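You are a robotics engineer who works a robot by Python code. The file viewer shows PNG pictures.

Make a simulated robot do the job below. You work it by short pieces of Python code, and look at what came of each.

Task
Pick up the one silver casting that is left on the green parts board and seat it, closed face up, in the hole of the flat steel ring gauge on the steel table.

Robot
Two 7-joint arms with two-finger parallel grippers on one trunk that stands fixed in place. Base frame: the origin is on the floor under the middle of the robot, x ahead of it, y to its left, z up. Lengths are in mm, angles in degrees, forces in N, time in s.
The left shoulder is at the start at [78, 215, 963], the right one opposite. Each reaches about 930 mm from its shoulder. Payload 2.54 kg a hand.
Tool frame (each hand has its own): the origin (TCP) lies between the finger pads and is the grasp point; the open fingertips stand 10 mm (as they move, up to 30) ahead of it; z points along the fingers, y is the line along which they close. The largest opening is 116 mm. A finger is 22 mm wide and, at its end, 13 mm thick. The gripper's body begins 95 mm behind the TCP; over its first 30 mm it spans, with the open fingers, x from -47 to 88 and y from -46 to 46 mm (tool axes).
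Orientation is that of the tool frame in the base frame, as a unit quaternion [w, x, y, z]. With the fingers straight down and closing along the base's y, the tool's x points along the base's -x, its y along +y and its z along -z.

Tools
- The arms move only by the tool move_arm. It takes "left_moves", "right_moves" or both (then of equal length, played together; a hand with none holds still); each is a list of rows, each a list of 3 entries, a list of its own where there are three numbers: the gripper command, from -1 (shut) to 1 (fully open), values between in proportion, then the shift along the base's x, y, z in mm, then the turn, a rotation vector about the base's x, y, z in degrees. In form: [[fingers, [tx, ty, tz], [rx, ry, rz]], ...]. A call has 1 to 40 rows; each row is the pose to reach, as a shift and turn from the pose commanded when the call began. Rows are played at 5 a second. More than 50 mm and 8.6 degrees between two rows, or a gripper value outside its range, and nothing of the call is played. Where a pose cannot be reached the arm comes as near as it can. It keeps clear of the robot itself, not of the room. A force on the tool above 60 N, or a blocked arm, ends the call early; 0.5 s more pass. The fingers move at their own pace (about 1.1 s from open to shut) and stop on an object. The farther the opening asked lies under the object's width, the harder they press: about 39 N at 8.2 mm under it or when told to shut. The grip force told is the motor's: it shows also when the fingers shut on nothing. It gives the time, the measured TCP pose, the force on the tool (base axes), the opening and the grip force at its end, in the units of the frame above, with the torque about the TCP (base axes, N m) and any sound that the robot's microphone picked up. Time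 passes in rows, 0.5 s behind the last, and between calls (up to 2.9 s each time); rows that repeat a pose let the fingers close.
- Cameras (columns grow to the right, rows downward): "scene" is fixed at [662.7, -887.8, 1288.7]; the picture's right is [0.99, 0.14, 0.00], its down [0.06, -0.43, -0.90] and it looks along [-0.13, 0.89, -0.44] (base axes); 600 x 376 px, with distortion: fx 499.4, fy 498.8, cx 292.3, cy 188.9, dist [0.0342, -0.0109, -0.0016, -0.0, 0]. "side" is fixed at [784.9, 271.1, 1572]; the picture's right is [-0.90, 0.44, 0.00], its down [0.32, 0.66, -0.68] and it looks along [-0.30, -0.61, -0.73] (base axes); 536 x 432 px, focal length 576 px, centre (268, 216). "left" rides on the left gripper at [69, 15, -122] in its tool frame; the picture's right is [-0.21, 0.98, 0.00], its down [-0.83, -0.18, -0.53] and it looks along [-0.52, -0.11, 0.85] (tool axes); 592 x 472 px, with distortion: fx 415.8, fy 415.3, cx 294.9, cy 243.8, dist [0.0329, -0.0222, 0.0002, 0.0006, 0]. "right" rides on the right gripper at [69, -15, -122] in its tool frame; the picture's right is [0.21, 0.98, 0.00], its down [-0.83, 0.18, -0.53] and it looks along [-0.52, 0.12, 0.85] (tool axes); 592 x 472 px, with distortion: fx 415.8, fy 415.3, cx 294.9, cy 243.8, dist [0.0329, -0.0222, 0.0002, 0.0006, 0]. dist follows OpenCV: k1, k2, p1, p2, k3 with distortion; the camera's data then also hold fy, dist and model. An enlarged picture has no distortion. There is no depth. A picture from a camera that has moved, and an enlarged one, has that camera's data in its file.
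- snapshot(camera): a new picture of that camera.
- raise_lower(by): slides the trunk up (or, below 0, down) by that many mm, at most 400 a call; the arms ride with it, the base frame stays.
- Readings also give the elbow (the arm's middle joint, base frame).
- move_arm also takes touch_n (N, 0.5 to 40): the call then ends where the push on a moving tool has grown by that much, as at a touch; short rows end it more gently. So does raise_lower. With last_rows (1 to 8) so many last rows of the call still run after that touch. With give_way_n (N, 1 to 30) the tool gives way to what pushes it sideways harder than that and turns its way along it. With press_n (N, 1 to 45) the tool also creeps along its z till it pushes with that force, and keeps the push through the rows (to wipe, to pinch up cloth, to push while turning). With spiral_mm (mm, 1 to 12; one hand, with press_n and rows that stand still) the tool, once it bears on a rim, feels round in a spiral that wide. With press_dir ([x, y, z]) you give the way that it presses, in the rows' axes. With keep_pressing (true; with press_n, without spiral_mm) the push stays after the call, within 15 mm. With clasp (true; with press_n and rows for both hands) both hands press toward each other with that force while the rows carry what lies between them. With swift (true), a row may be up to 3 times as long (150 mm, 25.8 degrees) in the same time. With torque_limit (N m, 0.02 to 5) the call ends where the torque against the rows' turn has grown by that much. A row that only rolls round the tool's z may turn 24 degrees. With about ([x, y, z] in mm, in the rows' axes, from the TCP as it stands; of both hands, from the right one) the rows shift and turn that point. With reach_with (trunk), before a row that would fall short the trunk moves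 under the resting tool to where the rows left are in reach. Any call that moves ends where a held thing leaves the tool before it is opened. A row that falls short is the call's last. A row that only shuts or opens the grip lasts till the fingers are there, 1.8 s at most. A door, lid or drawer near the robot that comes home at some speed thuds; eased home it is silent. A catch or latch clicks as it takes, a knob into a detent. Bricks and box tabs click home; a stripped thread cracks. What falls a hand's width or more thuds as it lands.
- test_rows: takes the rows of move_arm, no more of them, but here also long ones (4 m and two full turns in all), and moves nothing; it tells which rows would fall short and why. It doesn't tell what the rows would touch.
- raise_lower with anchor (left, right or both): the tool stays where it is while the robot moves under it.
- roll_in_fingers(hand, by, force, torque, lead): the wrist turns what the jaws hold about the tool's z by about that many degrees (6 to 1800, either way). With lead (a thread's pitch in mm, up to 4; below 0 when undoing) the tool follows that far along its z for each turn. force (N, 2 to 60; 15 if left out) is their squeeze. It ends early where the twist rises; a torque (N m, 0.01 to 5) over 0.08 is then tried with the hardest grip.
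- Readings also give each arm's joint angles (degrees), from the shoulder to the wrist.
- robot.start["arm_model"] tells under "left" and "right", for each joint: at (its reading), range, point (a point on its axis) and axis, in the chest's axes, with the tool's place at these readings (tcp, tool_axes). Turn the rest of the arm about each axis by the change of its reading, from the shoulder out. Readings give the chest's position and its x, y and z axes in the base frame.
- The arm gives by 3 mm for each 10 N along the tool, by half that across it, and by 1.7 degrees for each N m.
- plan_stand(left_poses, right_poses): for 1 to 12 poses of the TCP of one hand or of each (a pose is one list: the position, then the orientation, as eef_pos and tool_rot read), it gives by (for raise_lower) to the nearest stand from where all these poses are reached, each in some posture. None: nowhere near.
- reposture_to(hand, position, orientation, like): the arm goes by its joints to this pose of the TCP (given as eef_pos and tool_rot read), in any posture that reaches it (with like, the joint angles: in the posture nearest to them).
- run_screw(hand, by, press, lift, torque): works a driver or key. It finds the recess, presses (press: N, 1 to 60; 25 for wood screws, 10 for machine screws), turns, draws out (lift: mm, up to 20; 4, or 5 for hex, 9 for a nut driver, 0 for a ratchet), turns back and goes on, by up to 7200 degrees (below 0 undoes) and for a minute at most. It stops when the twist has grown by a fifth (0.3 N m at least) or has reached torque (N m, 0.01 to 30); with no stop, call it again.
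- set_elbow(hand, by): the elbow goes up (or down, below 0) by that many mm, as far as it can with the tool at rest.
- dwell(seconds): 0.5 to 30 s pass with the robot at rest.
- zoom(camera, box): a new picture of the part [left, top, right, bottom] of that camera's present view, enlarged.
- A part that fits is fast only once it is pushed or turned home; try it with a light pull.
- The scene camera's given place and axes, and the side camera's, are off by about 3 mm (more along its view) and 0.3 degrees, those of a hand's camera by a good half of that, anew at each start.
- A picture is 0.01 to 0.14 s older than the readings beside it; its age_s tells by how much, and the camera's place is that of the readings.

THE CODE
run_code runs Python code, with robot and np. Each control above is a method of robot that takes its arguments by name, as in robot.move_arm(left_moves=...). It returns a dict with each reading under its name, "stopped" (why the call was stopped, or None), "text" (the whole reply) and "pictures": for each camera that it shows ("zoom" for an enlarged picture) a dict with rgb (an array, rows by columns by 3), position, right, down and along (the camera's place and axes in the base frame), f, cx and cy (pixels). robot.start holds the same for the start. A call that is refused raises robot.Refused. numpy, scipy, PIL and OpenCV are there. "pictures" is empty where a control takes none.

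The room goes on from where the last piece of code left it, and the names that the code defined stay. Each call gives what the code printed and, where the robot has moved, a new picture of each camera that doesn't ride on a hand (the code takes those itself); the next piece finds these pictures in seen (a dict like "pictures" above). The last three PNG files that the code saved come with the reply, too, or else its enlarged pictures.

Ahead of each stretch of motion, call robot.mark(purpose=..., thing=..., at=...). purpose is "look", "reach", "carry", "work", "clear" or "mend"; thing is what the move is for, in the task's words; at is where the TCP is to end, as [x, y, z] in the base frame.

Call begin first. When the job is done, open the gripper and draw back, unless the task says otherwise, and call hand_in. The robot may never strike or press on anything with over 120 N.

Request:
begin()

```text
The code runs in /workdir/runs/start0.
clock: 0.0
left_eef_pos: [407.0, 6.9, 1133.9]
left_tool_rot: [0.0, 0.0, 1.0, 0.0]
left_contact_force: [-0.7, -1.1, -0.5]
left_ft_torque: [0.02, -0.02, -0.02]
left_opening: 116.0
left_gripper_force: 0.1
left_joint angles: [136.4, 16.2, -83.1, 77.6, 133.1, -115.2, 74.4]
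left_elbow: [311.5, 294.2, 1212.0]
right_eef_pos: [380.8, -385.5, 1040.5]
right_tool_rot: [0.0, 0.0, 1.0, 0.0]
right_contact_force: [-0.3, -0.1, 0.2]
right_ft_torque: [0.01, -0.04, 0.0]
right_opening: 115.8
right_gripper_force: 0.1
right_joint angles: [6.7, 126.8, 19.3, 101.7, -47.2, 104.1, -158.5]
right_elbow: [70.4, -491.4, 1177.8]
trunk travel left (down, up): [-200.0, 89.0]
chest position: [47.7, 0.3, 963.9]
chest axes: [[1.0, 0.0, 0.0], [0.0, 1.0, 0.0], [0.0, 0.0, 1.0]]
at 0 s; pictures: scene, side
```

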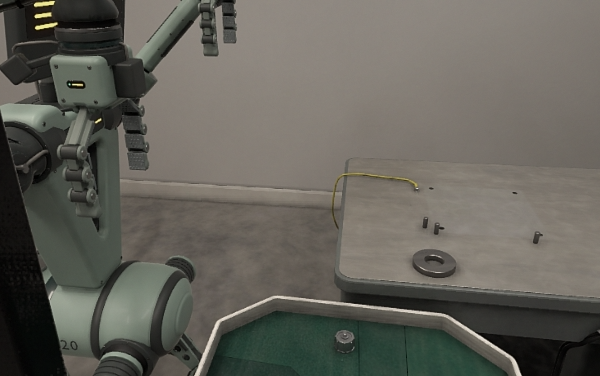

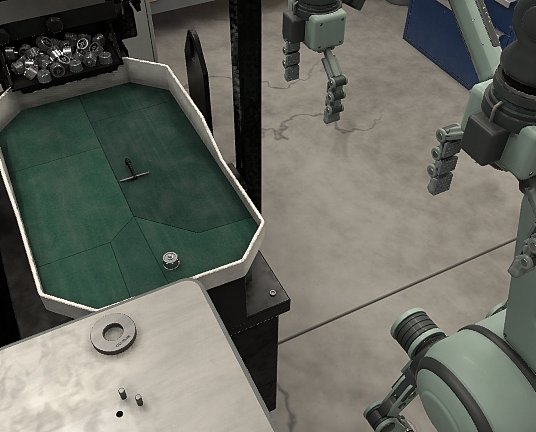

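```python
from PIL import Image
print(robot.start.keys())
for k,v in robot.start['pictures'].items(): print(k,{a:b for a,b in v.items() if a!='rgb'})
Z={}
def zm(cam,box,name):
    r=robot.zoom(camera=cam,box=box)
    p=r['pictures']['zoom']
    Z[name]=p
    Image.fromarray(p['rgb']).save(name+'.png')
    print(name,p['rgb'].shape,{a:b for a,b in p.items() if a!='rgb'})
    return p
zm('scene',[315,315,375,365],'sc_cast')
zm('side',[145,238,195,283],'sd_cast')
zm('scene',[400,235,470,290],'sc_ring')
```

```text
dict_keys(['stopped', 'text', 'clock', 'left_eef_pos', 'left_tool_rot', 'left_contact_force', 'left_ft_torque', 'left_opening', 'left_gripper_force', 'left_joint angles', 'left_elbow', 'right_eef_pos', 'right_tool_rot', 'right_contact_force', 'right_ft_torque', 'right_opening', 'right_gripper_force', 'right_joint angles', 'right_elbow', 'trunk travel left (down, up)', 'chest position', 'chest axes', 'pictures', 'arm_model'])
scene {'position': array([ 662.7, -887.8, 1288.7]), 'right': array([0.9896, 0.1438, 0.    ]), 'down': array([ 0.063 , -0.4338, -0.8988]), 'along': array([-0.1292,  0.8895, -0.4383]), 'f': 499.4, 'cx': 292.3, 'cy': 188.9, 'fy': 498.8, 'dist': array([ 0.0342, -0.0109, -0.0016, -0.    ,  0.    ]), 'model': 'radial', 'age_s': 0.046}
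right {'position': array([ 311.8, -400.8, 1163. ]), 'right': array([-0.2143,  0.9768,  0.002 ]), 'down': array([0.8262, 0.1801, 0.5338]), 'along': array([ 0.5211,  0.116 , -0.8456]), 'f': 415.8, 'cx': 294.9, 'cy': 243.8, 'fy': 415.3, 'dist': array([ 0.0329, -0.0222,  0.0002,  0.0006,  0.    ]), 'model': 'radial', 'age_s': 0.023}
left {'position': array([ 338.8,   22.7, 1256.2]), 'right': array([ 2.143e-01,  9.767e-01, -4.000e-04]), 'down': array([ 0.8262, -0.1811,  0.5335]), 'along': array([ 0.521 , -0.1146, -0.8458]), 'f': 415.8, 'cx': 294.9, 'cy': 243.8, 'fy': 415.3, 'dist': array([ 0.0329, -0.0222,  0.0002,  0.0006,  0.    ]), 'model': 'radial', 'age_s': 0.047}
side {'position': array([ 784.9,  271.1, 1572. ]), 'right': array([-0.8964,  0.4432,  0.    ]), 'down': array([ 0.3239,  0.6552, -0.6825]), 'along': array([-0.3025, -0.6118, -0.7309]), 'f': 576.0, 'cx': 268.0, 'cy': 216.0, 'age_s': 0.036}
sc_cast (377, 600, 3) {'position': array([ 662.7, -887.8, 1288.7]), 'right': array([0.9896, 0.1438, 0.    ]), 'down': array([ 0.063 , -0.4338, -0.8988]), 'along': array([-0.1292,  0.8895, -0.4383]), 'f': 3770.0, 'cx': -97.0, 'cy': -951.4, 'age_s': 0.046}
sd_cast (432, 536, 3) {'position': array([ 784.9,  271.1, 1572. ]), 'right': array([-0.8964,  0.4432,  0.    ]), 'down': array([ 0.3239,  0.6552, -0.6825]), 'along': array([-0.3025, -0.6118, -0.7309]), 'f': 5529.4, 'cx': 1208.8, 'cy': -211.2, 'age_s': 0.036}
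sc_ring (377, 600, 3) {'position': array([ 662.7, -887.8, 1288.7]), 'right': array([0.9896, 0.1438, 0.    ]), 'down': array([ 0.063 , -0.4338, -0.8988]), 'along': array([-0.1292,  0.8895, -0.4383]), 'f': 3418.2, 'cx': -673.4, 'cy': -315.3, 'age_s': 0.046}
at 0 s; pictures: sc_cast.png, sd_cast.png, sc_ring.png
```

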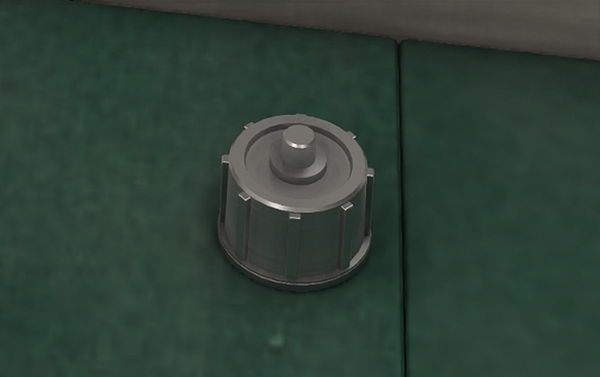

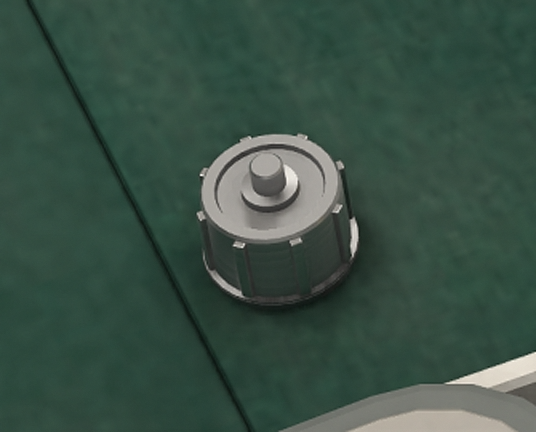

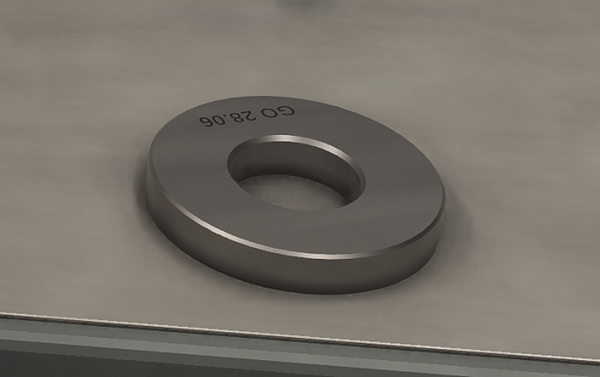

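```python
zm('side',[80,305,150,362],'sd_ring')
for c in ['left','right']:
    p=robot.snapshot(camera=c)['pictures'][c]
    Z[c+'0']=p
    Image.fromarray(p['rgb']).save(c+'0.png')
print(robot.start['arm_model'])
```

```text
sd_ring (432, 536, 3) {'position': array([ 784.9,  271.1, 1572. ]), 'right': array([-0.8964,  0.4432,  0.    ]), 'down': array([ 0.3239,  0.6552, -0.6825]), 'along': array([-0.3025, -0.6118, -0.7309]), 'f': 4365.3, 'cx': 1427.6, 'cy': -674.5, 'age_s': 0.036}
{'left': {'at': [136.38, 16.25, -83.12, 77.64, 133.1, -115.17, 74.37], 'range': [[-66.0, 170.0], [-23.0, 147.0], [-147.0, 147.0], [2.0, 144.0], [-164.0, 164.0], [-115.0, 115.0], [-172.0, 172.0]], 'point': [[30.0, 150.6, 0.0], [30.0, 215.0, 0.0], [99.6, 244.4, 73.0], [263.9, 293.9, 248.9], [303.0, 208.6, 307.6], [359.5, 7.2, 406.1], [359.5, 7.2, 351.1]], 'axis': [[0.0, -1.0, 0.0], [-0.7239, 0.0, 0.6899], [-0.6624, -0.2798, -0.695], [0.7418, -0.115, -0.6607], [-0.2444, 0.8711, -0.4259], [-0.9629, -0.27, 0.0001], [-0.0001, 0.0007, 1.0]], 'slides': [False, False, False, False, False, False, False], 'tcp': [359.5, 7.0, 171.1], 'tool_axes': [[-1.0, -0.0007, -0.0001], [-0.0007, 1.0, -0.0007], [0.0001, -0.0007, -1.0]]}, 'right': {'at': [6.71, 126.81, 19.29, 101.7, -47.23, 104.13, -158.47], 'range': [[-66.0, 170.0], [-23.0, 147.0], [-147.0, 147.0], [2.0, 144.0], [-164.0, 164.0], [-115.0, 115.0], [-172.0, 172.0]], 'point': [[30.0, -150.6, 0.0], [30.0, -215.0, 0.0], [22.7, -299.1, 62.5], [23.6, -491.3, 215.7], [124.1, -467.4, 255.5], [332.6, -385.0, 312.0], [332.6, -385.0, 257.0]], 'axis': [[0.0, -1.0, 0.0], [-0.9932, 0.0, -0.1168], [-0.07, -0.8006, 0.5951], [-0.4164, 0.5655, 0.7119], [0.9018, 0.3562, 0.2445], [-0.3674, 0.9301, 0.0002], [0.0002, 0.0003, -1.0]], 'slides': [False, False, False, False, False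, False, False], 'tcp': [332.6, -385.0, 77.0], 'tool_axes': [[-1.0, -0.0004, -0.0002], [-0.0004, 1.0, 0.0003], [0.0002, 0.0003, -1.0]]}}
at 0 s; pictures: sd_ring.png, left0.png, right0.png
```

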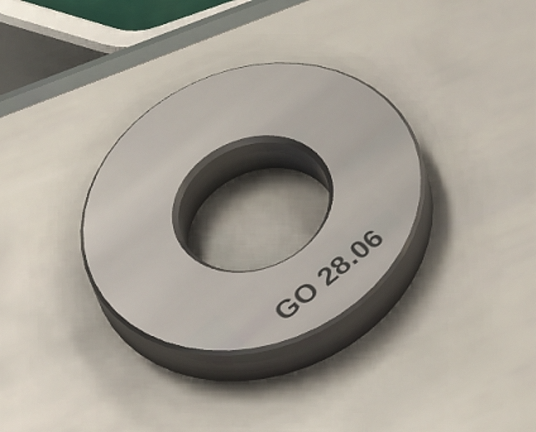

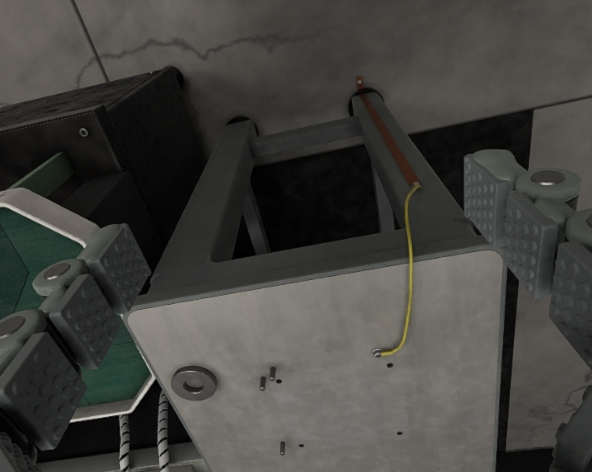

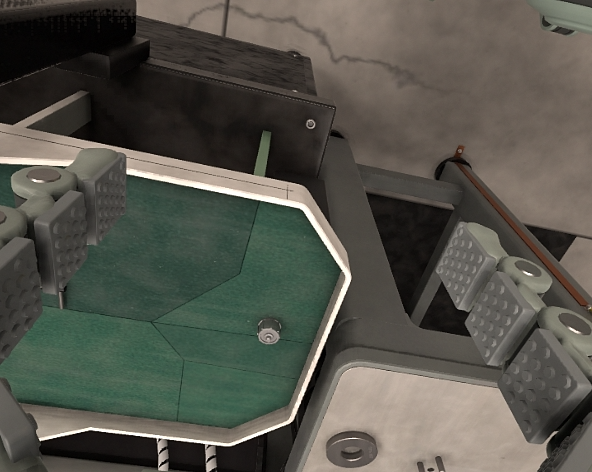

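```python
zm('right',[243,310,293,352],'r_cast')
zm('right',[318,422,388,472],'r_ring')
zm('left',[160,355,230,411],'l_ring')
```

```text
r_cast (476, 592, 3) {'position': array([ 311.8, -400.8, 1163. ]), 'right': array([-0.2143,  0.9768,  0.002 ]), 'down': array([0.8262, 0.1801, 0.5338]), 'along': array([ 0.5211,  0.116 , -0.8456]), 'f': 4733.9, 'cx': 601.8, 'cy': -754.1, 'age_s': 0.023}
r_ring (476, 592, 3) {'position': array([ 311.8, -400.8, 1163. ]), 'right': array([-0.2143,  0.9768,  0.002 ]), 'down': array([0.8262, 0.1801, 0.5338]), 'along': array([ 0.5211,  0.116 , -0.8456]), 'f': 3536.8, 'cx': -194.4, 'cy': -1479.3, 'age_s': 0.023}
l_ring (476, 592, 3) {'position': array([ 338.8,   22.7, 1256.2]), 'right': array([ 2.143e-01,  9.767e-01, -4.000e-04]), 'down': array([ 0.8262, -0.1811,  0.5335]), 'along': array([ 0.521 , -0.1146, -0.8458]), 'f': 3532.6, 'cx': 1140.6, 'cy': -939.7, 'age_s': 0.047}
at 0 s; pictures: r_cast.png, r_ring.png, l_ring.png
```

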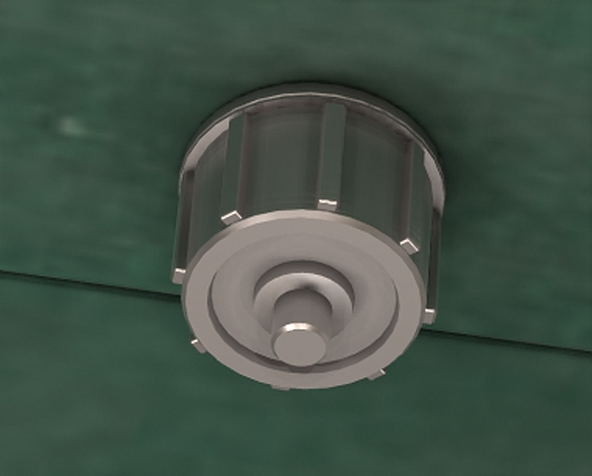

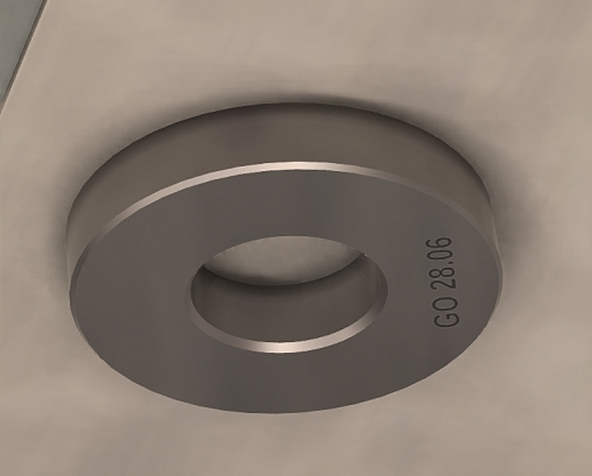

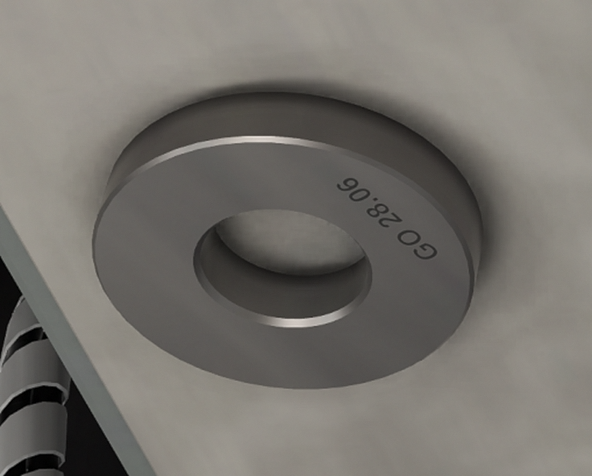

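```python
import cv2
def ray(p,u,v):
    fx=p['f']; fy=p.get('fy',fx)
    if 'dist' in p and p['dist'] is not None:
        K=np.array([[fx,0,p['cx']],[0,fy,p['cy']],[0,0,1]])
        x,y=cv2.undistortPoints(np.array([[[u,v]]],float),K,np.array(p['dist'],float))[0,0]
    else:
        x=(u-p['cx'])/fx;y=(v-p['cy'])/fy
    d=np.array(p['along'])+x*np.array(p['right'])+y*np.array(p['down'])
    return np.array(p['position'],float),d/np.linalg.norm(d)
def proj(p,X):
    X=np.atleast_2d(X)-np.array(p['position'])
    z=X@np.array(p['along']);x=X@np.array(p['right'])/z;y=X@np.array(p['down'])/z
    if 'dist' in p and p['dist'] is not None:
        k1,k2,p1,p2,k3=p['dist'];r2=x*x+y*y
        s=1+k1*r2+k2*r2**2+k3*r2**3
        x,y=x*s+2*p1*x*y+p2*(r2+2*x*x),y*s+p1*(r2+2*y*y)+2*p2*x*y
    return np.c_[p['cx']+p['f']*x,p['cy']+p.get('fy',p['f'])*y]
def tri(obs):
    A=np.zeros((3,3));b=np.zeros(3);R=[]
    for n,u,v in obs:
        o,d=ray(Z[n],u,v);M=np.eye(3)-np.outer(d,d);A+=M;b+=M@o;R.append((o,d))
    X=np.linalg.solve(A,b)
    return X,[np.round((np.eye(3)-np.outer(d,d))@(X-o),1) for o,d in R]
def onz(n,u,v,z):
    o,d=ray(Z[n],u,v);return o+d*(z-o[2])/d[2]
print('pin top',tri([('sc_cast',298,135),('sd_cast',265.5,166),('r_cast',299.5,347)]))
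print('cast top',tri([('sc_cast',297.5,161),('sd_cast',271,187),('r_cast',302,301)]))
print('ring top',tri([('sc_ring',296.5,173),('sd_ring',252.5,204),('r_ring',288,294),('l_ring',283,268)]))
```

```text
pin top (array([ 659.86139944, -355.59625569,  814.66081667]), [array([2.2, 1. , 1.1]), array([-0.8, -0.3,  0.4]), array([-1.4, -0.7, -1.5])])
cast top (array([ 659.7827546 , -355.65902507,  808.50619238]), [array([1.9, 1. , 1. ]), array([-0.6, -0.3,  0.3]), array([-1.3, -0.7, -1.4])])
ring top (array([ 787.40408494, -223.44257072,  858.00056387]), [array([2. , 1.1, 2.2]), array([-0.8, -1.2,  0.8]), array([-0.5, -1.1, -1.4]), array([-0.7,  1.2, -1.6])])
at 0 s; pictures: none, as the robot has not moved
```

```python
from scipy.optimize import least_squares
def fitcirc(n,pts,z):
    P=np.array([onz(n,u,v,z) for u,v in pts])[:,:2]
    f=lambda q:np.hypot(*(P-q[:2]).T)-q[2]
    r=least_squares(f,[*P.mean(0),10]);return np.round(r.x,2),np.round(r.fun,2)
print('ring outer',fitcirc('sd_ring',[(82,235),(130,121),(278,63),(380,94),(423,180),(370,290),(222,351),(130,326)],858))
print('ring inner',fitcirc('sd_ring',[(172,218),(205,156),(268,135),(320,157),(334,190),(300,250),(236,272),(190,255)],858))
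print('ring outer',fitcirc('r_ring',[(72,300),(170,195),(300,168),(450,215),(500,285),(430,374),(275,413),(130,376)],858))
print('ring inner',fitcirc('r_ring',[(190,298),(230,248),(292,236),(360,253),(388,292),(350,337),(285,352),(220,335)],858))
print('cast top',fitcirc('r_cast',[(182,298),(215,236),(305,210),(390,240),(423,300),(390,362),(305,389),(215,362)],808.5))
print('cast top',fitcirc('sd_cast',[(201,192),(220,151),(272,134),(325,152),(341,186),(320,225),(270,243),(218,226)],808.5))
print('cast top',fitcirc('sc_cast',[(229,160),(250,126),(298,115),(350,131),(367,165),(345,200),(297,212),(245,195)],808.5))
def overlay(n,circles,name=None,sc=2):
    im=Z[n]['rgb'].copy();im=cv2.resize(im,None,fx=sc,fy=sc,interpolation=cv2.INTER_CUBIC)
    for c,r,col in circles:
        t=np.linspace(0,2*np.pi,120)
        q=proj(Z[n],np.c_[c[0]+r*np.cos(t),c[1]+r*np.sin(t),c[2]+0*t])
        for u,v in q: cv2.circle(im,(int(round((u+.5)*sc-.5)),int(round((v+.5)*sc-.5))),1,col,-1)
    Image.fromarray(im).save((name or n+'_ov')+'.png')
# heights: lowest edge points
for n,u,v,rad in [('sc_cast',294,292,14),('sd_cast',288,306,14),('r_cast',313,83,14)]:
    for z in [786,788,790,792,794]:
        print(n,z,onz(n,u,v,z).round(1), 'top c',)
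```

```text
ring outer (array([ 788.22, -222.06,   31.53]), array([-0.23,  0.56, -0.45, -0.11,  0.35, -0.02, -0.15,  0.05]))
ring inner (array([ 788.04, -221.99,   14.9 ]), array([ 0.05,  0.05, -0.07, -0.1 ,  0.19, -0.09,  0.02, -0.04]))
ring outer (array([ 790.55, -221.89,   31.37]), array([ 0.43, -0.02,  0.41, -1.01,  0.57,  0.18,  0.1 , -0.66]))
ring inner (array([ 790.28, -221.4 ,   14.8 ]), array([-0.08,  0.43,  0.08, -0.43, -0.02,  0.22,  0.32, -0.52]))
cast top (array([ 662.43, -354.82,   12.57]), array([-0.23, -0.06,  0.17,  0.04, -0.09, -0.11,  0.08,  0.2 ]))
cast top (array([ 660.57, -354.99,   12.41]), array([-0.17,  0.62, -0.06, -0.46,  0.01,  0.41,  0.1 , -0.46]))
cast top (array([ 657.94, -358.11,   12.59]), array([-0.19, -0.28, -0.13,  0.58, -0.11, -0.43,  0.  ,  0.55]))
sc_cast 786 [ 658.7 -366.9  786. ] top c
sc_cast 788 [ 658.8 -369.   788. ] top c
sc_cast 790 [ 658.8 -371.   790. ] top c
sc_cast 792 [ 658.8 -373.1  792. ] top c
sc_cast 794 [ 658.8 -375.2  794. ] top c
sd_cast 786 [ 663.3 -346.4  786. ] top c
sd_cast 788 [ 663.6 -344.8  788. ] top c
sd_cast 790 [ 663.9 -343.2  790. ] top c
sd_cast 792 [ 664.3 -341.6  792. ] top c
sd_cast 794 [ 664.6 -340.1  794. ] top c
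r_cast 786 [ 653.1 -356.5  786. ] top c
r_cast 788 [ 651.3 -356.8  788. ] top c
r_cast 790 [ 649.5 -357.   790. ] top c
r_cast 792 [ 647.7 -357.2  792. ] top c
r_cast 794 [ 645.9 -357.5  794. ] top c
at 0 s; pictures: none, as the robot has not moved
```

```python
from scipy.spatial.transform import Rotation as Rot
def q2R(q): return Rot.from_quat([q[1],q[2],q[3],q[0]])
def R2q(R):
    x,y,z,w=R.as_quat(); return [float(w),float(x),float(y),float(z)]
R0=q2R([0,0,1,0])
for tilt in [0,5,10,15,20,25]:
    R=Rot.from_rotvec([0,-tilt,0],degrees=True)*R0
    tz=R.apply([0,0,1])
    poses=[[*(np.array([660,-356,803])-25*tz)]+R2q(R),[*(np.array([788,-222,860])-25*tz)]+R2q(R),[*(np.array([788,-222,900])-25*tz)]+R2q(R)]
    try:
        r=robot.plan_stand(right_poses=[[float(a) for a in p] for p in poses]); print(tilt,tz.round(2),r['text'])
    except Exception as e: print(tilt,'ERR',e)
zm('scene',[40,90,180,240],'sc_fing')
zm('side',[270,20,370,130],'sd_fing')
```

```text
0 [ 0.  0. -1.] by: None
5 [ 0.09  0.   -1.  ] by: None
10 [ 0.17  0.   -0.98] by: None
15 [ 0.26  0.   -0.97] by: None
20 [ 0.34  0.   -0.94] by: 0.0
25 [ 0.42  0.   -0.91] by: 0.0
sc_fing (377, 600, 3) {'position': array([ 662.7, -887.8, 1288.7]), 'right': array([0.9896, 0.1438, 0.    ]), 'down': array([ 0.063 , -0.4338, -0.8988]), 'along': array([-0.1292,  0.8895, -0.4383]), 'f': 1256.0, 'cx': 755.4, 'cy': 248.0, 'age_s': 0.046}
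sd_fing (432, 536, 3) {'position': array([ 784.9,  271.1, 1572. ]), 'right': array([-0.8964,  0.4432,  0.    ]), 'down': array([ 0.3239,  0.6552, -0.6825]), 'along': array([-0.3025, -0.6118, -0.7309]), 'f': 2262.0, 'cx': 63.8, 'cy': 769.7, 'age_s': 0.036}
at 0 s; pictures: scene, side, sc_fing.png, sd_fing.png
```

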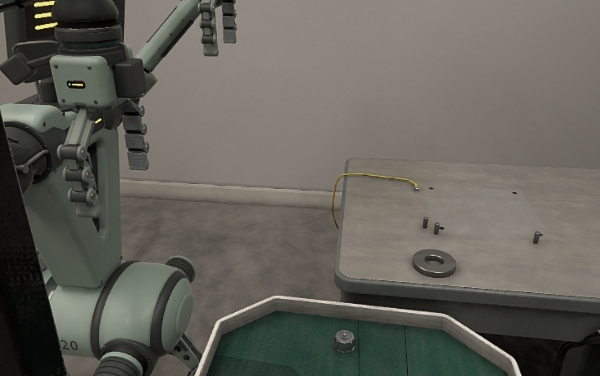

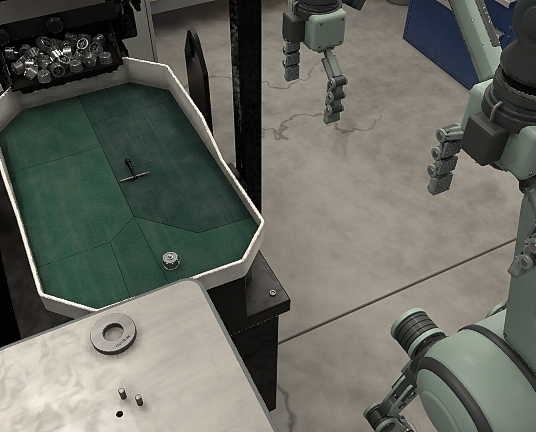

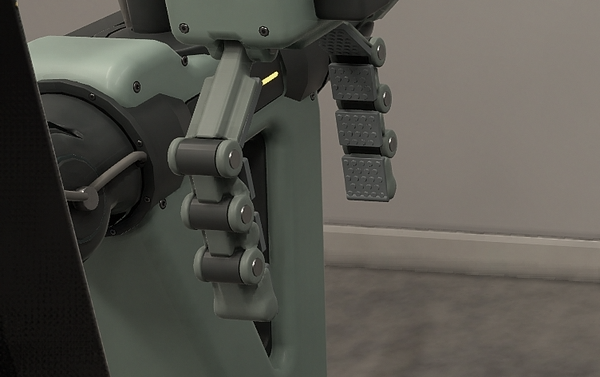

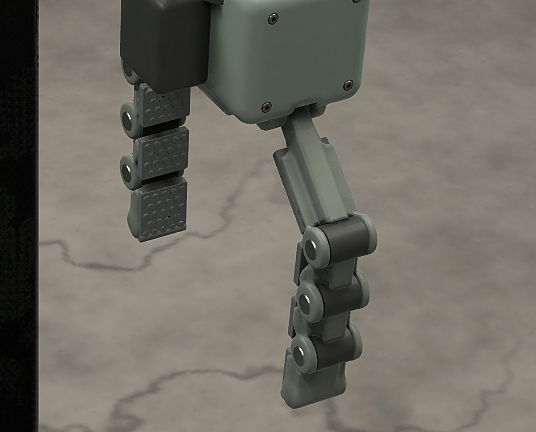

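```python
P0=np.array(robot.start['right_eef_pos'])
for tilt in [0,8,12,14,16,18,20]:
    R=Rot.from_rotvec([0,-tilt,0],degrees=True)*R0
    tz=R.apply([0,0,1])
    rows=[[-0.3,[float(a) for a in (np.array(t)-29*tz-P0)],[0,-tilt,0]] for t in ([660,-356,860],[660,-356,800],[660,-356,890],[788,-222,890],[788,-222,858])]
    try:
        r=robot.test_rows(right_moves=rows); print(tilt,r['text'])
    except Exception as e: print(tilt,'ERR',e)
# ring thickness
for n,u,v in [('sd_ring',235,381),('r_ring',290,102),('sc_ring',320,294),('l_ring',272,92)]:
    c={'sd_ring':(788.1,-222.0),'r_ring':(790.4,-221.7)}.get(n)
    if c: print(n,[(z,round(float(np.hypot(*(onz(n,u,v,z)[:2]-c))),1)) for z in range(844,852)])
```

```text
0 right hand would fall short: row 4, 5 (row 4: joint 1, 2 at its end (1 is at the shoulder); short by 148.0 mm and 0.0 degrees; no clear posture reaches the last pose from here; it does with the tool turned by [0.0, -30.0, 0.0] degrees about the base axes; with reach_with the robot looks for a place from which the rows are in reach)
8 right hand would fall short: row 4, 5 (row 4: joint 1, 2 at its end (1 is at the shoulder); short by 105.0 mm and 0.0 degrees; another posture of the arm reaches the last pose; with reach_with the robot looks for a place from which the rows are in reach)
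12 right hand would fall short: row 4, 5 (row 4: joint 1, 2 at its end (1 is at the shoulder); short by 82.0 mm and 0.0 degrees; another posture of the arm reaches the last pose; with reach_with the robot looks for a place from which the rows are in reach)
14 right hand would fall short: row 4, 5 (row 4: joint 1, 2 at its end (1 is at the shoulder); short by 73.0 mm and 0.0 degrees; another posture of the arm reaches the last pose; with reach_with the robot looks for a place from which the rows are in reach)
16 right hand would fall short: row 4, 5 (row 4: joint 1, 2 at its end (1 is at the shoulder); short by 64.0 mm and 0.0 degrees; another posture of the arm reaches the last pose; with reach_with the robot looks for a place from which the rows are in reach)
18 right hand would fall short: row 4, 5 (row 4: joint 1, 2 at its end (1 is at the shoulder); short by 54.0 mm and 0.0 degrees; another posture of the arm reaches the last pose; with reach_with the robot looks for a place from which the rows are in reach)
20 right hand would fall short: row 4, 5 (row 4: joint 1, 2 at its end (1 is at the shoulder); short by 45.0 mm and 0.0 degrees; another posture of the arm reaches the last pose; with reach_with the robot looks for a place from which the rows are in reach)
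sd_ring [(844, 29.6), (845, 30.2), (846, 30.8), (847, 31.3), (848, 31.9), (849, 32.5), (850, 33.0), (851, 33.6)]
r_ring [(844, 26.4), (845, 27.9), (846, 29.4), (847, 30.9), (848, 32.4), (849, 33.9), (850, 35.4), (851, 36.9)]
at 0 s; pictures: scene, side
```

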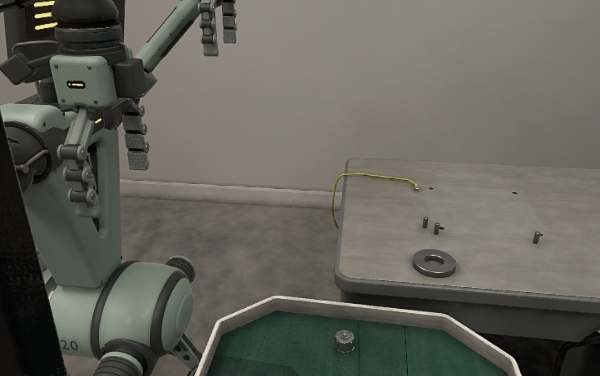

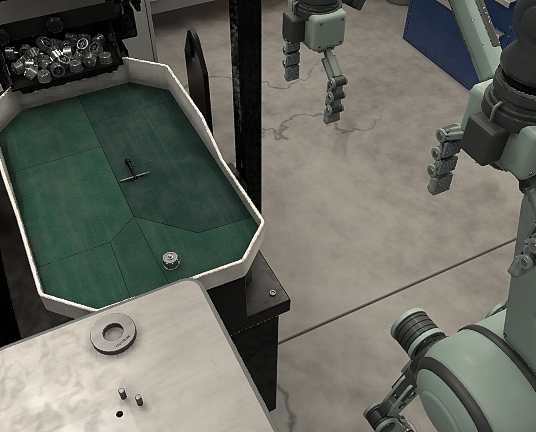

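```python
def zb(cam,box,name,g=0.5):
    p=zm(cam,box,name); im=(255*(p['rgb']/255.)**g).astype(np.uint8); Image.fromarray(im).save(name+'.png')
zb('side',[130,0,400,330],'sd_post')
zb('right',[0,0,350,280],'r_post')
im=robot.start['pictures']['scene']['rgb'];Image.fromarray(cv2.resize((255*(im/255.)**0.5).astype(np.uint8),None,fx=1.6,fy=1.6)).save('sc_b.png')
Z['scene0']=robot.start['pictures']['scene'];Z['side0']=robot.start['pictures']['side']
```

```text
sd_post (432, 536, 3) {'position': array([ 784.9,  271.1, 1572. ]), 'right': array([-0.8964,  0.4432,  0.    ]), 'down': array([ 0.3239,  0.6552, -0.6825]), 'along': array([-0.3025, -0.6118, -0.7309]), 'f': 754.0, 'cx': 271.9, 'cy': 282.8, 'age_s': 0.036}
r_post (476, 592, 3) {'position': array([ 311.8, -400.8, 1163. ]), 'right': array([-0.2143,  0.9768,  0.002 ]), 'down': array([0.8262, 0.1801, 0.5338]), 'along': array([ 0.5211,  0.116 , -0.8456]), 'f': 709.2, 'cx': 498.0, 'cy': 413.5, 'age_s': 0.023}
at 0 s; pictures: sd_post.png, r_post.png, sc_b.png
```

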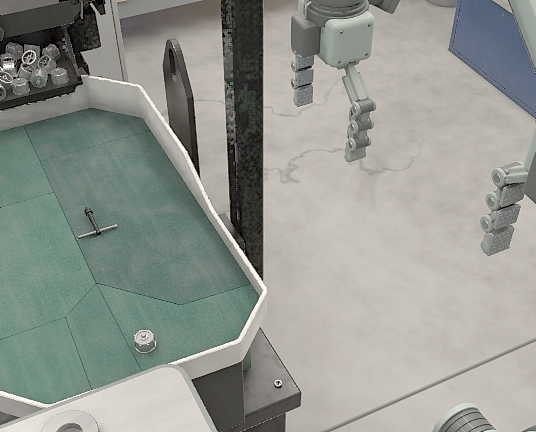

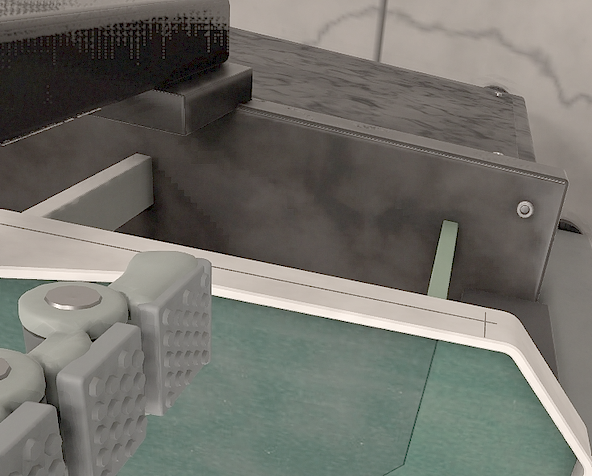

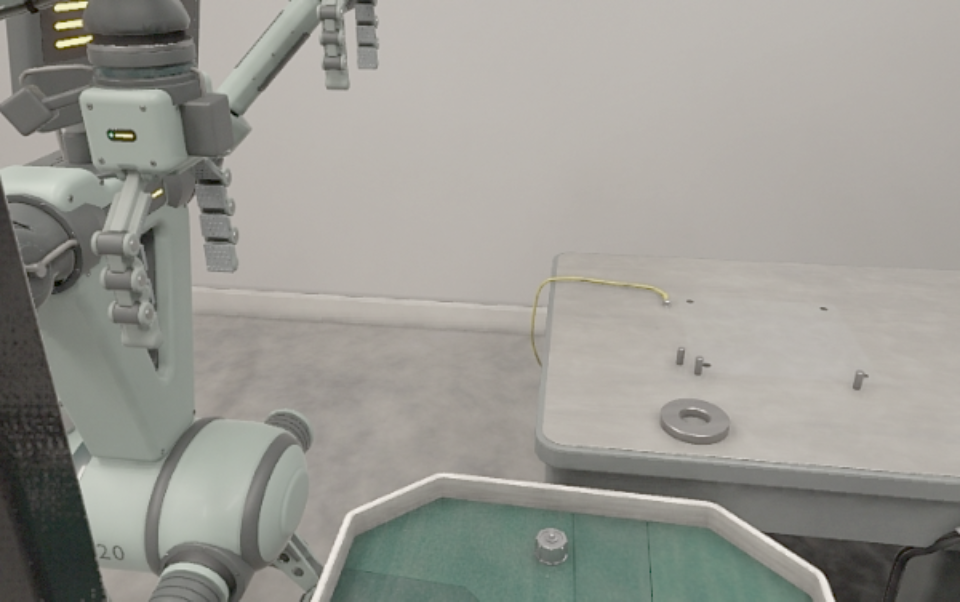

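```python
def vline(obs):
    A=[];b=[]
    for n,u,v in obs:
        o,d=ray(Z[n],u,v);nn=np.array([-d[1],d[0]]);nn/=np.linalg.norm(nn);A.append(nn);b.append(nn@o[:2])
    return np.linalg.lstsq(np.array(A),np.array(b),rcond=None)[0]
print('post +x+y edge',vline([('scene0',40,275),('sd_post',232,120)]), vline([('scene0',40,275),('sd_post',225,50)]),vline([('r_post',100,105),('sd_post',232,120)]))
print('wall corner',tri([('scene0',275,296),('side0',263,222),('right0',349,274)]))
print('wall corner2',tri([('scene0',218,322),('side0',250,196),('right0',303,207)]))
print('wall corner3',tri([('scene0',447,316),('right0',290,418)]))
print('table corner',tri([('scene0',338,270),('side0',198,283),('right0',342,365)]))
for nm,o in [('pin1',[('scene0',425.5,218),('side0',122,390),('left0',273,369)]),('pin2',[('scene0',437,224),('side0',139,396),('left0',262.5,379)])]:
    print(nm,tri(o))
AM=robot.start['arm_model']['right']
def fk(q,chest=np.array([47.7,0.3,963.9])):
    pts=np.array(AM['point'],float);ax=np.array(AM['axis'],float);ax/=np.linalg.norm(ax,axis=1)[:,None]
    R=np.eye(3);t=np.zeros(3);out=[]
    for i in range(7):
        out.append(R@pts[i]+t+chest)
        Ri=Rot.from_rotvec(ax[i]*np.radians(q[i]-AM['at'][i])).as_matrix()
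        t=R@(pts[i]-Ri@pts[i])+t;R=R@Ri
    return R@np.array(AM['tcp'])+t+chest,R@np.array(AM['tool_axes']).T,np.array(out)
lo,hi=np.array(AM['range']).T
def ik(P,R,q0,w=0.02,chest=np.array([47.7,0.3,963.9])):
    def f(q):
        p,M,_=fk(q,chest);return np.r_[p-P,5*Rot.from_matrix(M@R.as_matrix().T).as_rotvec(degrees=True),w*(q-q0)]
    r=least_squares(f,np.clip(q0,lo+1,hi-1),bounds=(lo,hi));return r.x,np.linalg.norm(r.fun[:6])
q_s=np.array(robot.start['right_joint angles'])
print(fk(q_s)[0])
rng=np.random.default_rng(0)
for tilt in [12,18]:
    R=Rot.from_rotvec([0,-tilt,0],degrees=True)*R0;tz=R.apply([0,0,1])
    print('tilt',tilt)
    for k in range(25):
        q,e=ik(np.array([788,-222,862])-29*tz,R,rng.uniform(lo,hi),w=0.003)
        if e<1: print(q.round(0),round(e,1),fk(q)[2][3].round(0))
```

```text
post +x+y edge [ 421.86933096 -596.51217594] [ 425.60185515 -601.02671246] [ 421.01860417 -598.54534003]
wall corner (array([ 528.44427053, -311.62600255,  848.59790596]), [array([-26.3,   6.4,  14.3]), array([ 24.2,   3.7, -12.6]), array([  2.2, -10.1,  -1.7])])
wall corner2 (array([ 485.10654946, -376.71966124,  839.923335  ]), [array([-3.2,  5.1,  6.9]), array([-8. , 14.3, -9.9]), array([ 11.2, -19.4,   3. ])])
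wall corner3 (array([ 799.75821936, -299.88843838,  812.95875897]), [array([0., 0., 0.]), array([-0., -0., -0.])])
table corner (array([ 644.88010165, -265.40108452,  846.72907195]), [array([ 3.5, -2.2, -3.3]), array([ 0.3, -5.8,  4.2]), array([-3.9,  8.1, -0.9])])
pin1 (array([ 788.67581306, -113.6158531 ,  863.41254373]), [array([ 7.3, -2.7, -2.9]), array([-13.1,   9.9,  -5.9]), array([ 5.8, -7.2,  8.7])])
pin2 (array([ 792.35449786, -118.52467792,  859.40134058]), [array([-7.9,  0.7, -1.3]), array([ 7.9, -5.8,  3.1]), array([ 0.1,  5.1, -1.8])])
[ 380.39438747 -384.51862919 1040.86217961]
tilt 12
[ 117.   -8.  147.   32. -145.  -78.  -10.] 0.0 [ 396. -175. 1106.]
[105. -15.  96.  32. -96. -90. -17.] 0.0 [ 409. -142. 1051.]
[  97.   15.  -68.   32. -110.   97. -165.] 0.0 [ 416. -290. 1015.]
[ 101.   16.  -81.   32.  -97.   94. -164.] 0.0 [ 412. -295. 1032.]
[  88.    5.  -15.   32.   16. -107.    4.] 0.0 [ 427. -239.  971.]
[  90.    9.  -32.   32.   35. -105.    9.] 0.0 [ 425. -261.  981.]
[107. -15. 104.  32.  77.  88. 163.] 0.0 [ 407. -144. 1061.]
[  92.   11.  -42.   32.   45. -103.   11.] 0.0 [ 423. -271.  988.]
[ 94. -12.  52.  32. 126. 101. 166.] 0.0 [ 422. -157.  998.]
[  91.   11.  -41.   32.   44. -103.   11.] 0.0 [ 423. -270.  988.]
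[  88.    3.   -9.   32.   10. -108.    2.] 0.0 [ 428. -232.  969.]
[ 96. -13.  60.  32. 117.  99. 165.] 0.0 [ 420. -151. 1008.]
[112. -13. 121.  32.  60.  83. 165.] 0.0 [ 402. -152. 1081.]
tilt 18
[113. -21. 114.  48.  71.  77. 156.] 0.0 [ 388. -105. 1086.]
[106. -23.  95.  48. -93. -84. -25.] 0.0 [ 396.  -96. 1050.]
[105. -23.  95.  48.  88.  84. 155.] 0.0 [ 396.  -96. 1050.]
[121. -16. 138.  48.  49.  68. 161.] 0.0 [ 378. -132. 1125.]
[106.  24. -97.  48.  94. -83.  24.] 0.0 [ 393. -340. 1052.]
[ 99.  24. -78.  48.  78. -90.  23.] 0.0 [ 401. -339. 1017.]
[ 105.   24.  -95.   48.  -88.   84. -156.] 0.0 [ 394. -341. 1049.]
[123. -13. 147.  48.  39.  66. 164.] 0.0 [ 375. -148. 1138.]
[105. -23.  95.  48.  88.  84. 155.] 0.0 [ 396.  -96. 1050.]
[ 107.   24. -100.   48.  -84.   82. -156.] 0.0 [ 392. -340. 1058.]
[ 108.   24. -101.   48.   97.  -82.   24.] 0.0 [ 391. -339. 1060.]
[ 99. -23.  80.  48. 101.  90. 155.] 0.0 [ 403.  -97. 1020.]
[ 113.   22. -115.   48.  109.  -77.   23.] 0.0 [ 385. -332. 1085.]
[  85.   16.  -38.   48. -138.  104. -165.] 0.0 [ 418. -298.  949.]
[103.  24. -90.  48.  88. -86.  24.] 0.0 [ 396. -341. 1040.]
at 0 s; pictures: none, as the robot has not moved
```

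```python
def Rt(tilt,yaw=0): return Rot.from_rotvec([0,0,yaw],degrees=True)*Rot.from_rotvec([0,-tilt,0],degrees=True)*R0
for yaw,tilt in [(0,28),(0,32),(0,36),(22,24),(22,27),(22,30)]:
    R=Rt(tilt,yaw);tz=R.apply([0,0,1]);rv=[float(a) for a in (R*R0.inv()).as_rotvec(degrees=True)]
    rows=[[-0.3,[float(a) for a in (np.array(t)-29*tz-P0)],rv] for t in ([660,-356,860],[660,-356,800],[660,-356,890],[788,-222,890],[788,-222,858])]
    print(yaw,tilt,robot.test_rows(right_moves=rows)['text'][:150])
np.set_printoptions(suppress=True,linewidth=160)
for tilt,zt in [(13,900)]:
    R=Rt(tilt);tz=R.apply([0,0,1]);P=np.array([655,-356,zt])-29*tz
    for q0 in ([105,40,-95,60,-88,84,-156],[85,40,-70,60,-100,95,-156],[70,35,-50,60,-120,100,-156],[125,40,-115,60,-70,75,-156]):
        q,e=ik(P,R,np.array(q0,float));print('q',q.round(0),round(e,2),'elbow',fk(q)[2][3].round(0))
        for s in np.linspace(0,1,9):
            p,M,J=fk(q_s+(q-q_s)*s);d=(P-P0)/np.linalg.norm(P-P0);a=np.clip((p-P0)@d,0,np.linalg.norm(P-P0))
            print('   ',p.round(0),'wrist',J[5].round(0),'elb',J[3].round(0),'off',round(np.linalg.norm(p-P0-a*d)))
```

```text
0 28 right hand would fall short: row 4, 5 (row 4: joint 1, 2 at its end (1 is at the shoulder); short by 11.0 mm and 0.0 degrees; another posture of the a
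0 32 every row is in reach
0 36 every row is in reach
22 24 right hand would fall short: row 1, 2, 3, 4, 5 (row 1: joint 1, 7 at its end (1 is at the shoulder); short by 34.0 mm and 4.0 degrees; another posture
22 27 right hand would fall short: row 1, 2, 3, 4, 5 (row 1: joint 1, 7 at its end (1 is at the shoulder); short by 31.0 mm and 4.0 degrees; another posture
22 30 right hand would fall short: row 1, 2, 3, 4, 5 (row 1: joint 1, 7 at its end (1 is at the shoulder); short by 29.0 mm and 3.0 degrees; another posture
q [ 113.   51.  -94.   75.  -85.   95. -156.] 0.0 elbow [ 294. -476. 1053.]
    [ 380. -385. 1041.] wrist [ 380. -385. 1276.] elb [  71. -491. 1180.] off 1
    [ 378. -452. 1020.] wrist [ 354. -484. 1251.] elb [  41. -525. 1123.] off 70
    [ 388. -495.  978.] wrist [ 348. -555. 1202.] elb [  37. -549. 1062.] off 125
    [ 416. -508.  930.] wrist [ 369. -591. 1145.] elb [  58. -562. 1008.] off 157
    [ 460. -493.  889.] wrist [ 415. -590. 1099.] elb [ 101. -564.  969.] off 162
    [ 513. -458.  866.] wrist [ 474. -556. 1076.] elb [ 156. -556.  953.] off 143
    [ 565. -416.  864.] wrist [ 531. -499. 1082.] elb [ 214. -538.  963.] off 106
    [ 611. -378.  884.] wrist [ 573. -428. 1111.] elb [ 263. -511.  998.] off 59
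    [ 648. -356.  928.] wrist [ 596. -356. 1157.] elb [ 294. -476. 1053.] off 0
q [  96.   49.  -66.   75.  -99.  106. -156.] 0.0 elbow [ 317. -469.  997.]
    [ 380. -385. 1041.] wrist [ 380. -385. 1276.] elb [  71. -491. 1180.] off 1
    [ 380. -452. 1025.] wrist [ 356. -475. 1257.] elb [  47. -525. 1124.] off 69
    [ 388. -499.  989.] wrist [ 349. -543. 1217.] elb [  44. -549. 1065.] off 124
    [ 412. -520.  945.] wrist [ 366. -581. 1167.] elb [  65. -562. 1009.] off 160
    [ 451. -516.  905.] wrist [ 405. -589. 1124.] elb [ 104. -564.  966.] off 172
    [ 502. -490.  879.] wrist [ 459. -565. 1098.] elb [ 157. -555.  941.] off 159
    [ 555. -450.  874.] wrist [ 517. -513. 1096.] elb [ 216. -536.  938.] off 122
    [ 606. -402.  890.] wrist [ 565. -441. 1118.] elb [ 272. -507.  958.] off 68
    [ 648. -356.  928.] wrist [ 596. -356. 1157.] elb [ 317. -469.  997.] off 0
q [  85.   45.  -47.   75. -112.  115. -159.] 0.0 elbow [ 337. -451.  957.]
    [ 380. -385. 1041.] wrist [ 380. -385. 1276.] elb [  71. -491. 1180.] off 1
    [ 381. -453. 1027.] wrist [ 358. -470. 1260.] elb [  51. -526. 1123.] off 69
    [ 389. -502.  994.] wrist [ 351. -536. 1224.] elb [  52. -550. 1061.] off 125
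    [ 412. -528.  953.] wrist [ 366. -576. 1178.] elb [  73. -563. 1004.] off 164
    [ 449. -529.  913.] wrist [ 402. -586. 1136.] elb [ 113. -563.  957.] off 179
    [ 499. -507.  886.] wrist [ 454. -566. 1109.] elb [ 167. -552.  926.] off 169
    [ 553. -467.  877.] wrist [ 511. -518. 1103.] elb [ 227. -528.  916.] off 133
    [ 605. -415.  892.] wrist [ 562. -446. 1121.] elb [ 286. -494.  926.] off 75
    [ 648. -356.  928.] wrist [ 596. -356. 1157.] elb [ 337. -451.  957.] off 0
q [ 128.   48. -120.   75.  -71.   85. -158.] 0.0 elbow [ 276. -465. 1109.]
    [ 380. -385. 1041.] wrist [ 380. -385. 1276.] elb [  71. -491. 1180.] off 1
    [ 378. -452. 1013.] wrist [ 353. -494. 1243.] elb [  37. -526. 1119.] off 72
    [ 391. -488.  963.] wrist [ 350. -567. 1181.] elb [  34. -551. 1054.] off 125
    [ 426. -487.  911.] wrist [ 380. -596. 1114.] elb [  61. -563.  998.] off 150
    [ 476. -456.  870.] wrist [ 435. -581. 1065.] elb [ 110. -564.  964.] off 148
    [ 529. -410.  851.] wrist [ 499. -534. 1048.] elb [ 170. -553.  960.] off 126
    [ 577. -367.  852.] wrist [ 552. -469. 1062.] elb [ 226. -532.  986.] off 98
    [ 617. -345.  876.] wrist [ 585. -405. 1100.] elb [ 264. -502. 1039.] off 62
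    [ 648. -356.  928.] wrist [ 596. -356. 1157.] elb [ 276. -465. 1109.] off 0
at 0 s; pictures: scene, side
```

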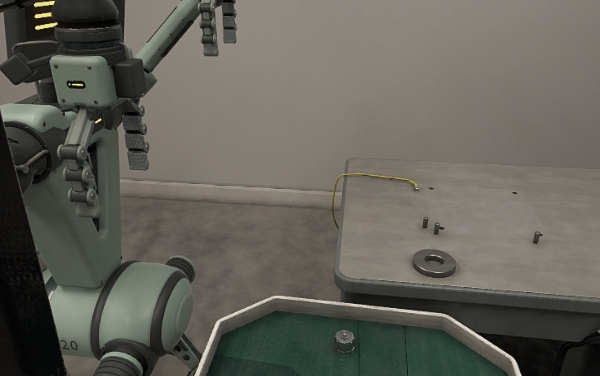

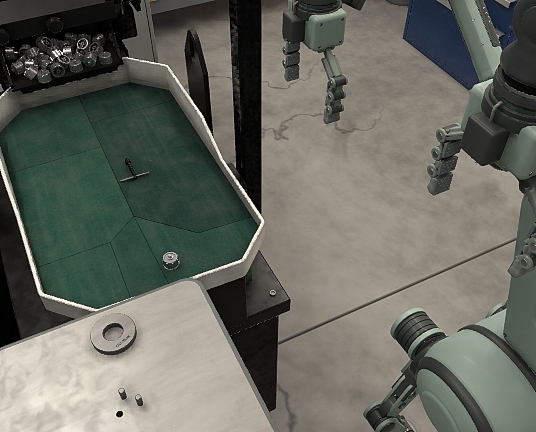

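```python
print('wall',tri([('scene0',275,296),('side0',245,261),('right0',349,274)]))
print('wall',tri([('scene0',218,322),('side0',263,222),('right0',303,207)]))
for tilt in [33,34,35,36]:
  for ex in [0,6,12]:
    R=Rt(tilt);tz=R.apply([0,0,1]);rv=[0,-tilt,0]
    rows=[[-0.3,[float(a) for a in (np.array(t)-29*tz-P0)],rv] for t in ([666,-356,860],[666,-356,802],[680,-340,890],[795+ex,-222,890],[795+ex,-222,864])]
    print(tilt,ex,robot.test_rows(right_moves=rows)['text'][:130])
# open finger pad corners in the tool frame
zm('right',[420,205,560,345],'r_f1')
zm('right',[10,135,150,275],'r_f2')
```

```text
wall (array([ 550.74679725, -289.76881569,  812.45244483]), [array([1.2, 0.5, 0.3]), array([-0.2, -0.5,  0.4]), array([-1. , -0. , -0.7])])
wall (array([ 483.45822594, -356.05068298,  812.25018255]), [array([3.4, 1.8, 0.8]), array([-1.3,  0. ,  0.5]), array([-2. , -1.9, -1.3])])
33 0 every row is in reach
33 6 right hand would fall short: row 4 (row 4: joint 1, 2 at its end (1 is at the shoulder); short by 3.0 mm and 0.0 degrees; another 
33 12 right hand would fall short: row 4, 5 (row 4: joint 1, 2 at its end (1 is at the shoulder); short by 9.0 mm and 0.0 degrees; anoth
34 0 every row is in reach
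34 6 every row is in reach
34 12 right hand would fall short: row 4, 5 (row 4: joint 1, 2 at its end (1 is at the shoulder); short by 5.0 mm and 0.0 degrees; anoth
35 0 every row is in reach
35 6 every row is in reach
35 12 every row is in reach
36 0 every row is in reach
36 6 every row is in reach
36 12 every row is in reach
r_f1 (476, 592, 3) {'position': array([ 311.8, -400.8, 1163. ]), 'right': array([-0.2143,  0.9768,  0.002 ]), 'down': array([0.8262, 0.1801, 0.5338]), 'along': array([ 0.5211,  0.116 , -0.8456]), 'f': 1419.0, 'cx': -364.1, 'cy': 132.0, 'age_s': 0.023}
r_f2 (476, 592, 3) {'position': array([ 311.8, -400.8, 1163. ]), 'right': array([-0.2143,  0.9768,  0.002 ]), 'down': array([0.8262, 0.1801, 0.5338]), 'along': array([ 0.5211,  0.116 , -0.8456]), 'f': 1419.0, 'cx': 1023.6, 'cy': 369.8, 'age_s': 0.023}
at 0 s; pictures: scene, side, r_f1.png, r_f2.png
```

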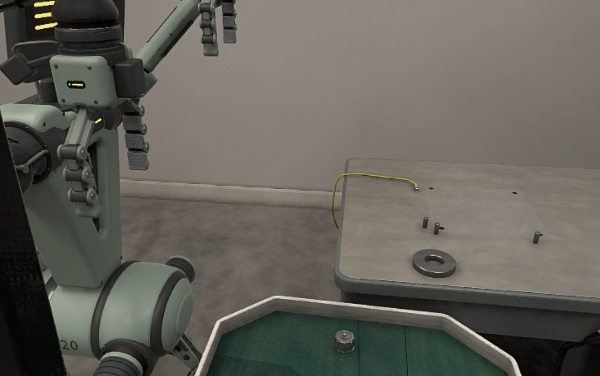

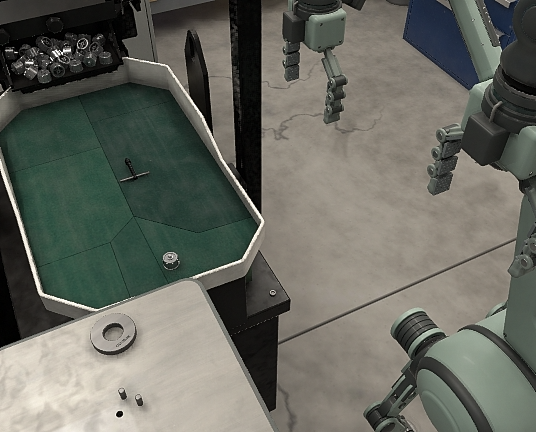

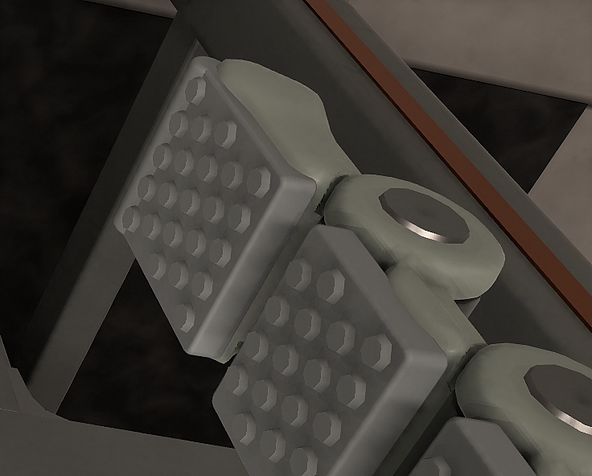

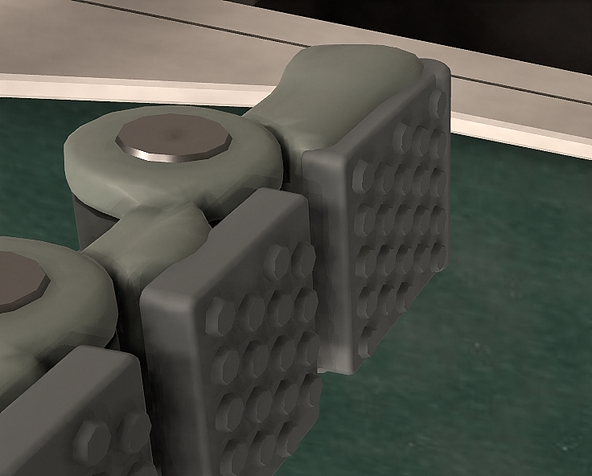

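```python
def ony_tool(n,u,v,y,P,R):
    o,d=ray(Z[n],u,v);o=R.inv().apply(o-P);d=R.inv().apply(d);return o+d*(y-o[1])/d[1]
for n,y,pts in [('r_f1',58.5,[(195,56),(113,222),(186,355),(283,177)]),('r_f2',-58.5,[(450,66),(449,268),(353,372),(346,157)])]:
    print(n,[ony_tool(n,u,v,y,P0,R0).round(1) for u,v in pts])
TILT=35.
RT=Rt(TILT);tz=RT.apply([0,0,1]);tx=RT.apply([1,0,0])
def tcp_for_corner(C,tip=29.): return np.array(C,float)-tip*tz-11*tx
def g(mm): return float(2*mm/116-1)
def ss(s): return s*s*(3-2*s)
H1=tcp_for_corner([657,-355.5,825])
print('hover',H1)
N=14;rows=[]
D=H1-P0
for i in range(1,N+1):
    s=ss(i/N); sz=0.35*s+0.65*s*s
    rows.append([float(1+(g(44)-1)*min(1,s*1.3)),[float(D[0]*(1.35*s-0.35*s*s)),float(D[1]*s),float(D[2]*sz)],[0,-TILT*min(1,s*1.1),0]])
print(np.round([np.linalg.norm(np.array(b[1])-np.array(a[1])) for a,b in zip([[0,[0,0,0]]]+rows,rows)],0))
t=robot.test_rows(right_moves=rows)['text'];print(t)
if 'every row' in t:
    robot.mark(purpose='reach',thing='silver casting',at=[float(a) for a in tcp_for_corner([657,-355.5,797])])
    r=robot.move_arm(right_moves=rows);print(r['text'])
    CMD=H1.copy()
    p=robot.snapshot(camera='right')['pictures']['right'];Z['r1']=p;Image.fromarray(p['rgb']).save('r1.png')
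```

```text
r_f1 [array([10. , 58.5,  8.7]), array([-12.2,  58.5,   8.8]), array([-11.1,  58.5, -15.1]), array([ 10.5,  58.5, -14.8])]
r_f2 [array([ 10.4, -58.5,   8.3]), array([-12. , -58.5,   8.2]), array([ -9. , -58.5, -16.7]), array([ 11.8, -58.5, -16.4])]
hover [ 649.37695583 -355.5         855.06475008]
[ 5. 15. 22. 28. 32. 34. 35. 35. 34. 31. 27. 22. 14.  5.]
every row is in reach
clock: 3.2
left_eef_pos: [407.1, 6.9, 1133.9]
left_tool_rot: [0.0, 0.0, 1.0, 0.0]
left_contact_force: [-0.3, -0.4, 0.7]
left_ft_torque: [0.0, 0.0, -0.03]
left_opening: 116.0
left_gripper_force: 0.0
left_joint angles: [136.4, 16.3, -83.1, 77.6, 133.1, -115.2, 74.4]
left_elbow: [311.5, 294.2, 1212.0]
right_eef_pos: [649.0, -354.1, 853.9]
right_tool_rot: [0.3, 0.001, 0.954, -0.002]
right_contact_force: [0.0, 0.3, 0.0]
right_ft_torque: [-0.01, 0.0, 0.02]
right_opening: 43.8
right_gripper_force: 0.1
right_joint angles: [-30.9, 131.4, 21.6, 101.8, -79.6, 39.4, -141.6]
right_elbow: [213.8, -475.2, 1155.3]
right joints allow a turn about the tool's z of: [320.0, -30.0]
trunk travel left (down, up): [-200.0, 89.0]
chest position: [47.8, 0.3, 963.9]
chest axes: [[1.0, 0.0, -0.0001], [0.0, 1.0, 0.0], [0.0001, 0.0, 1.0]]
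at 3 s; pictures: scene, side, r1.png
```

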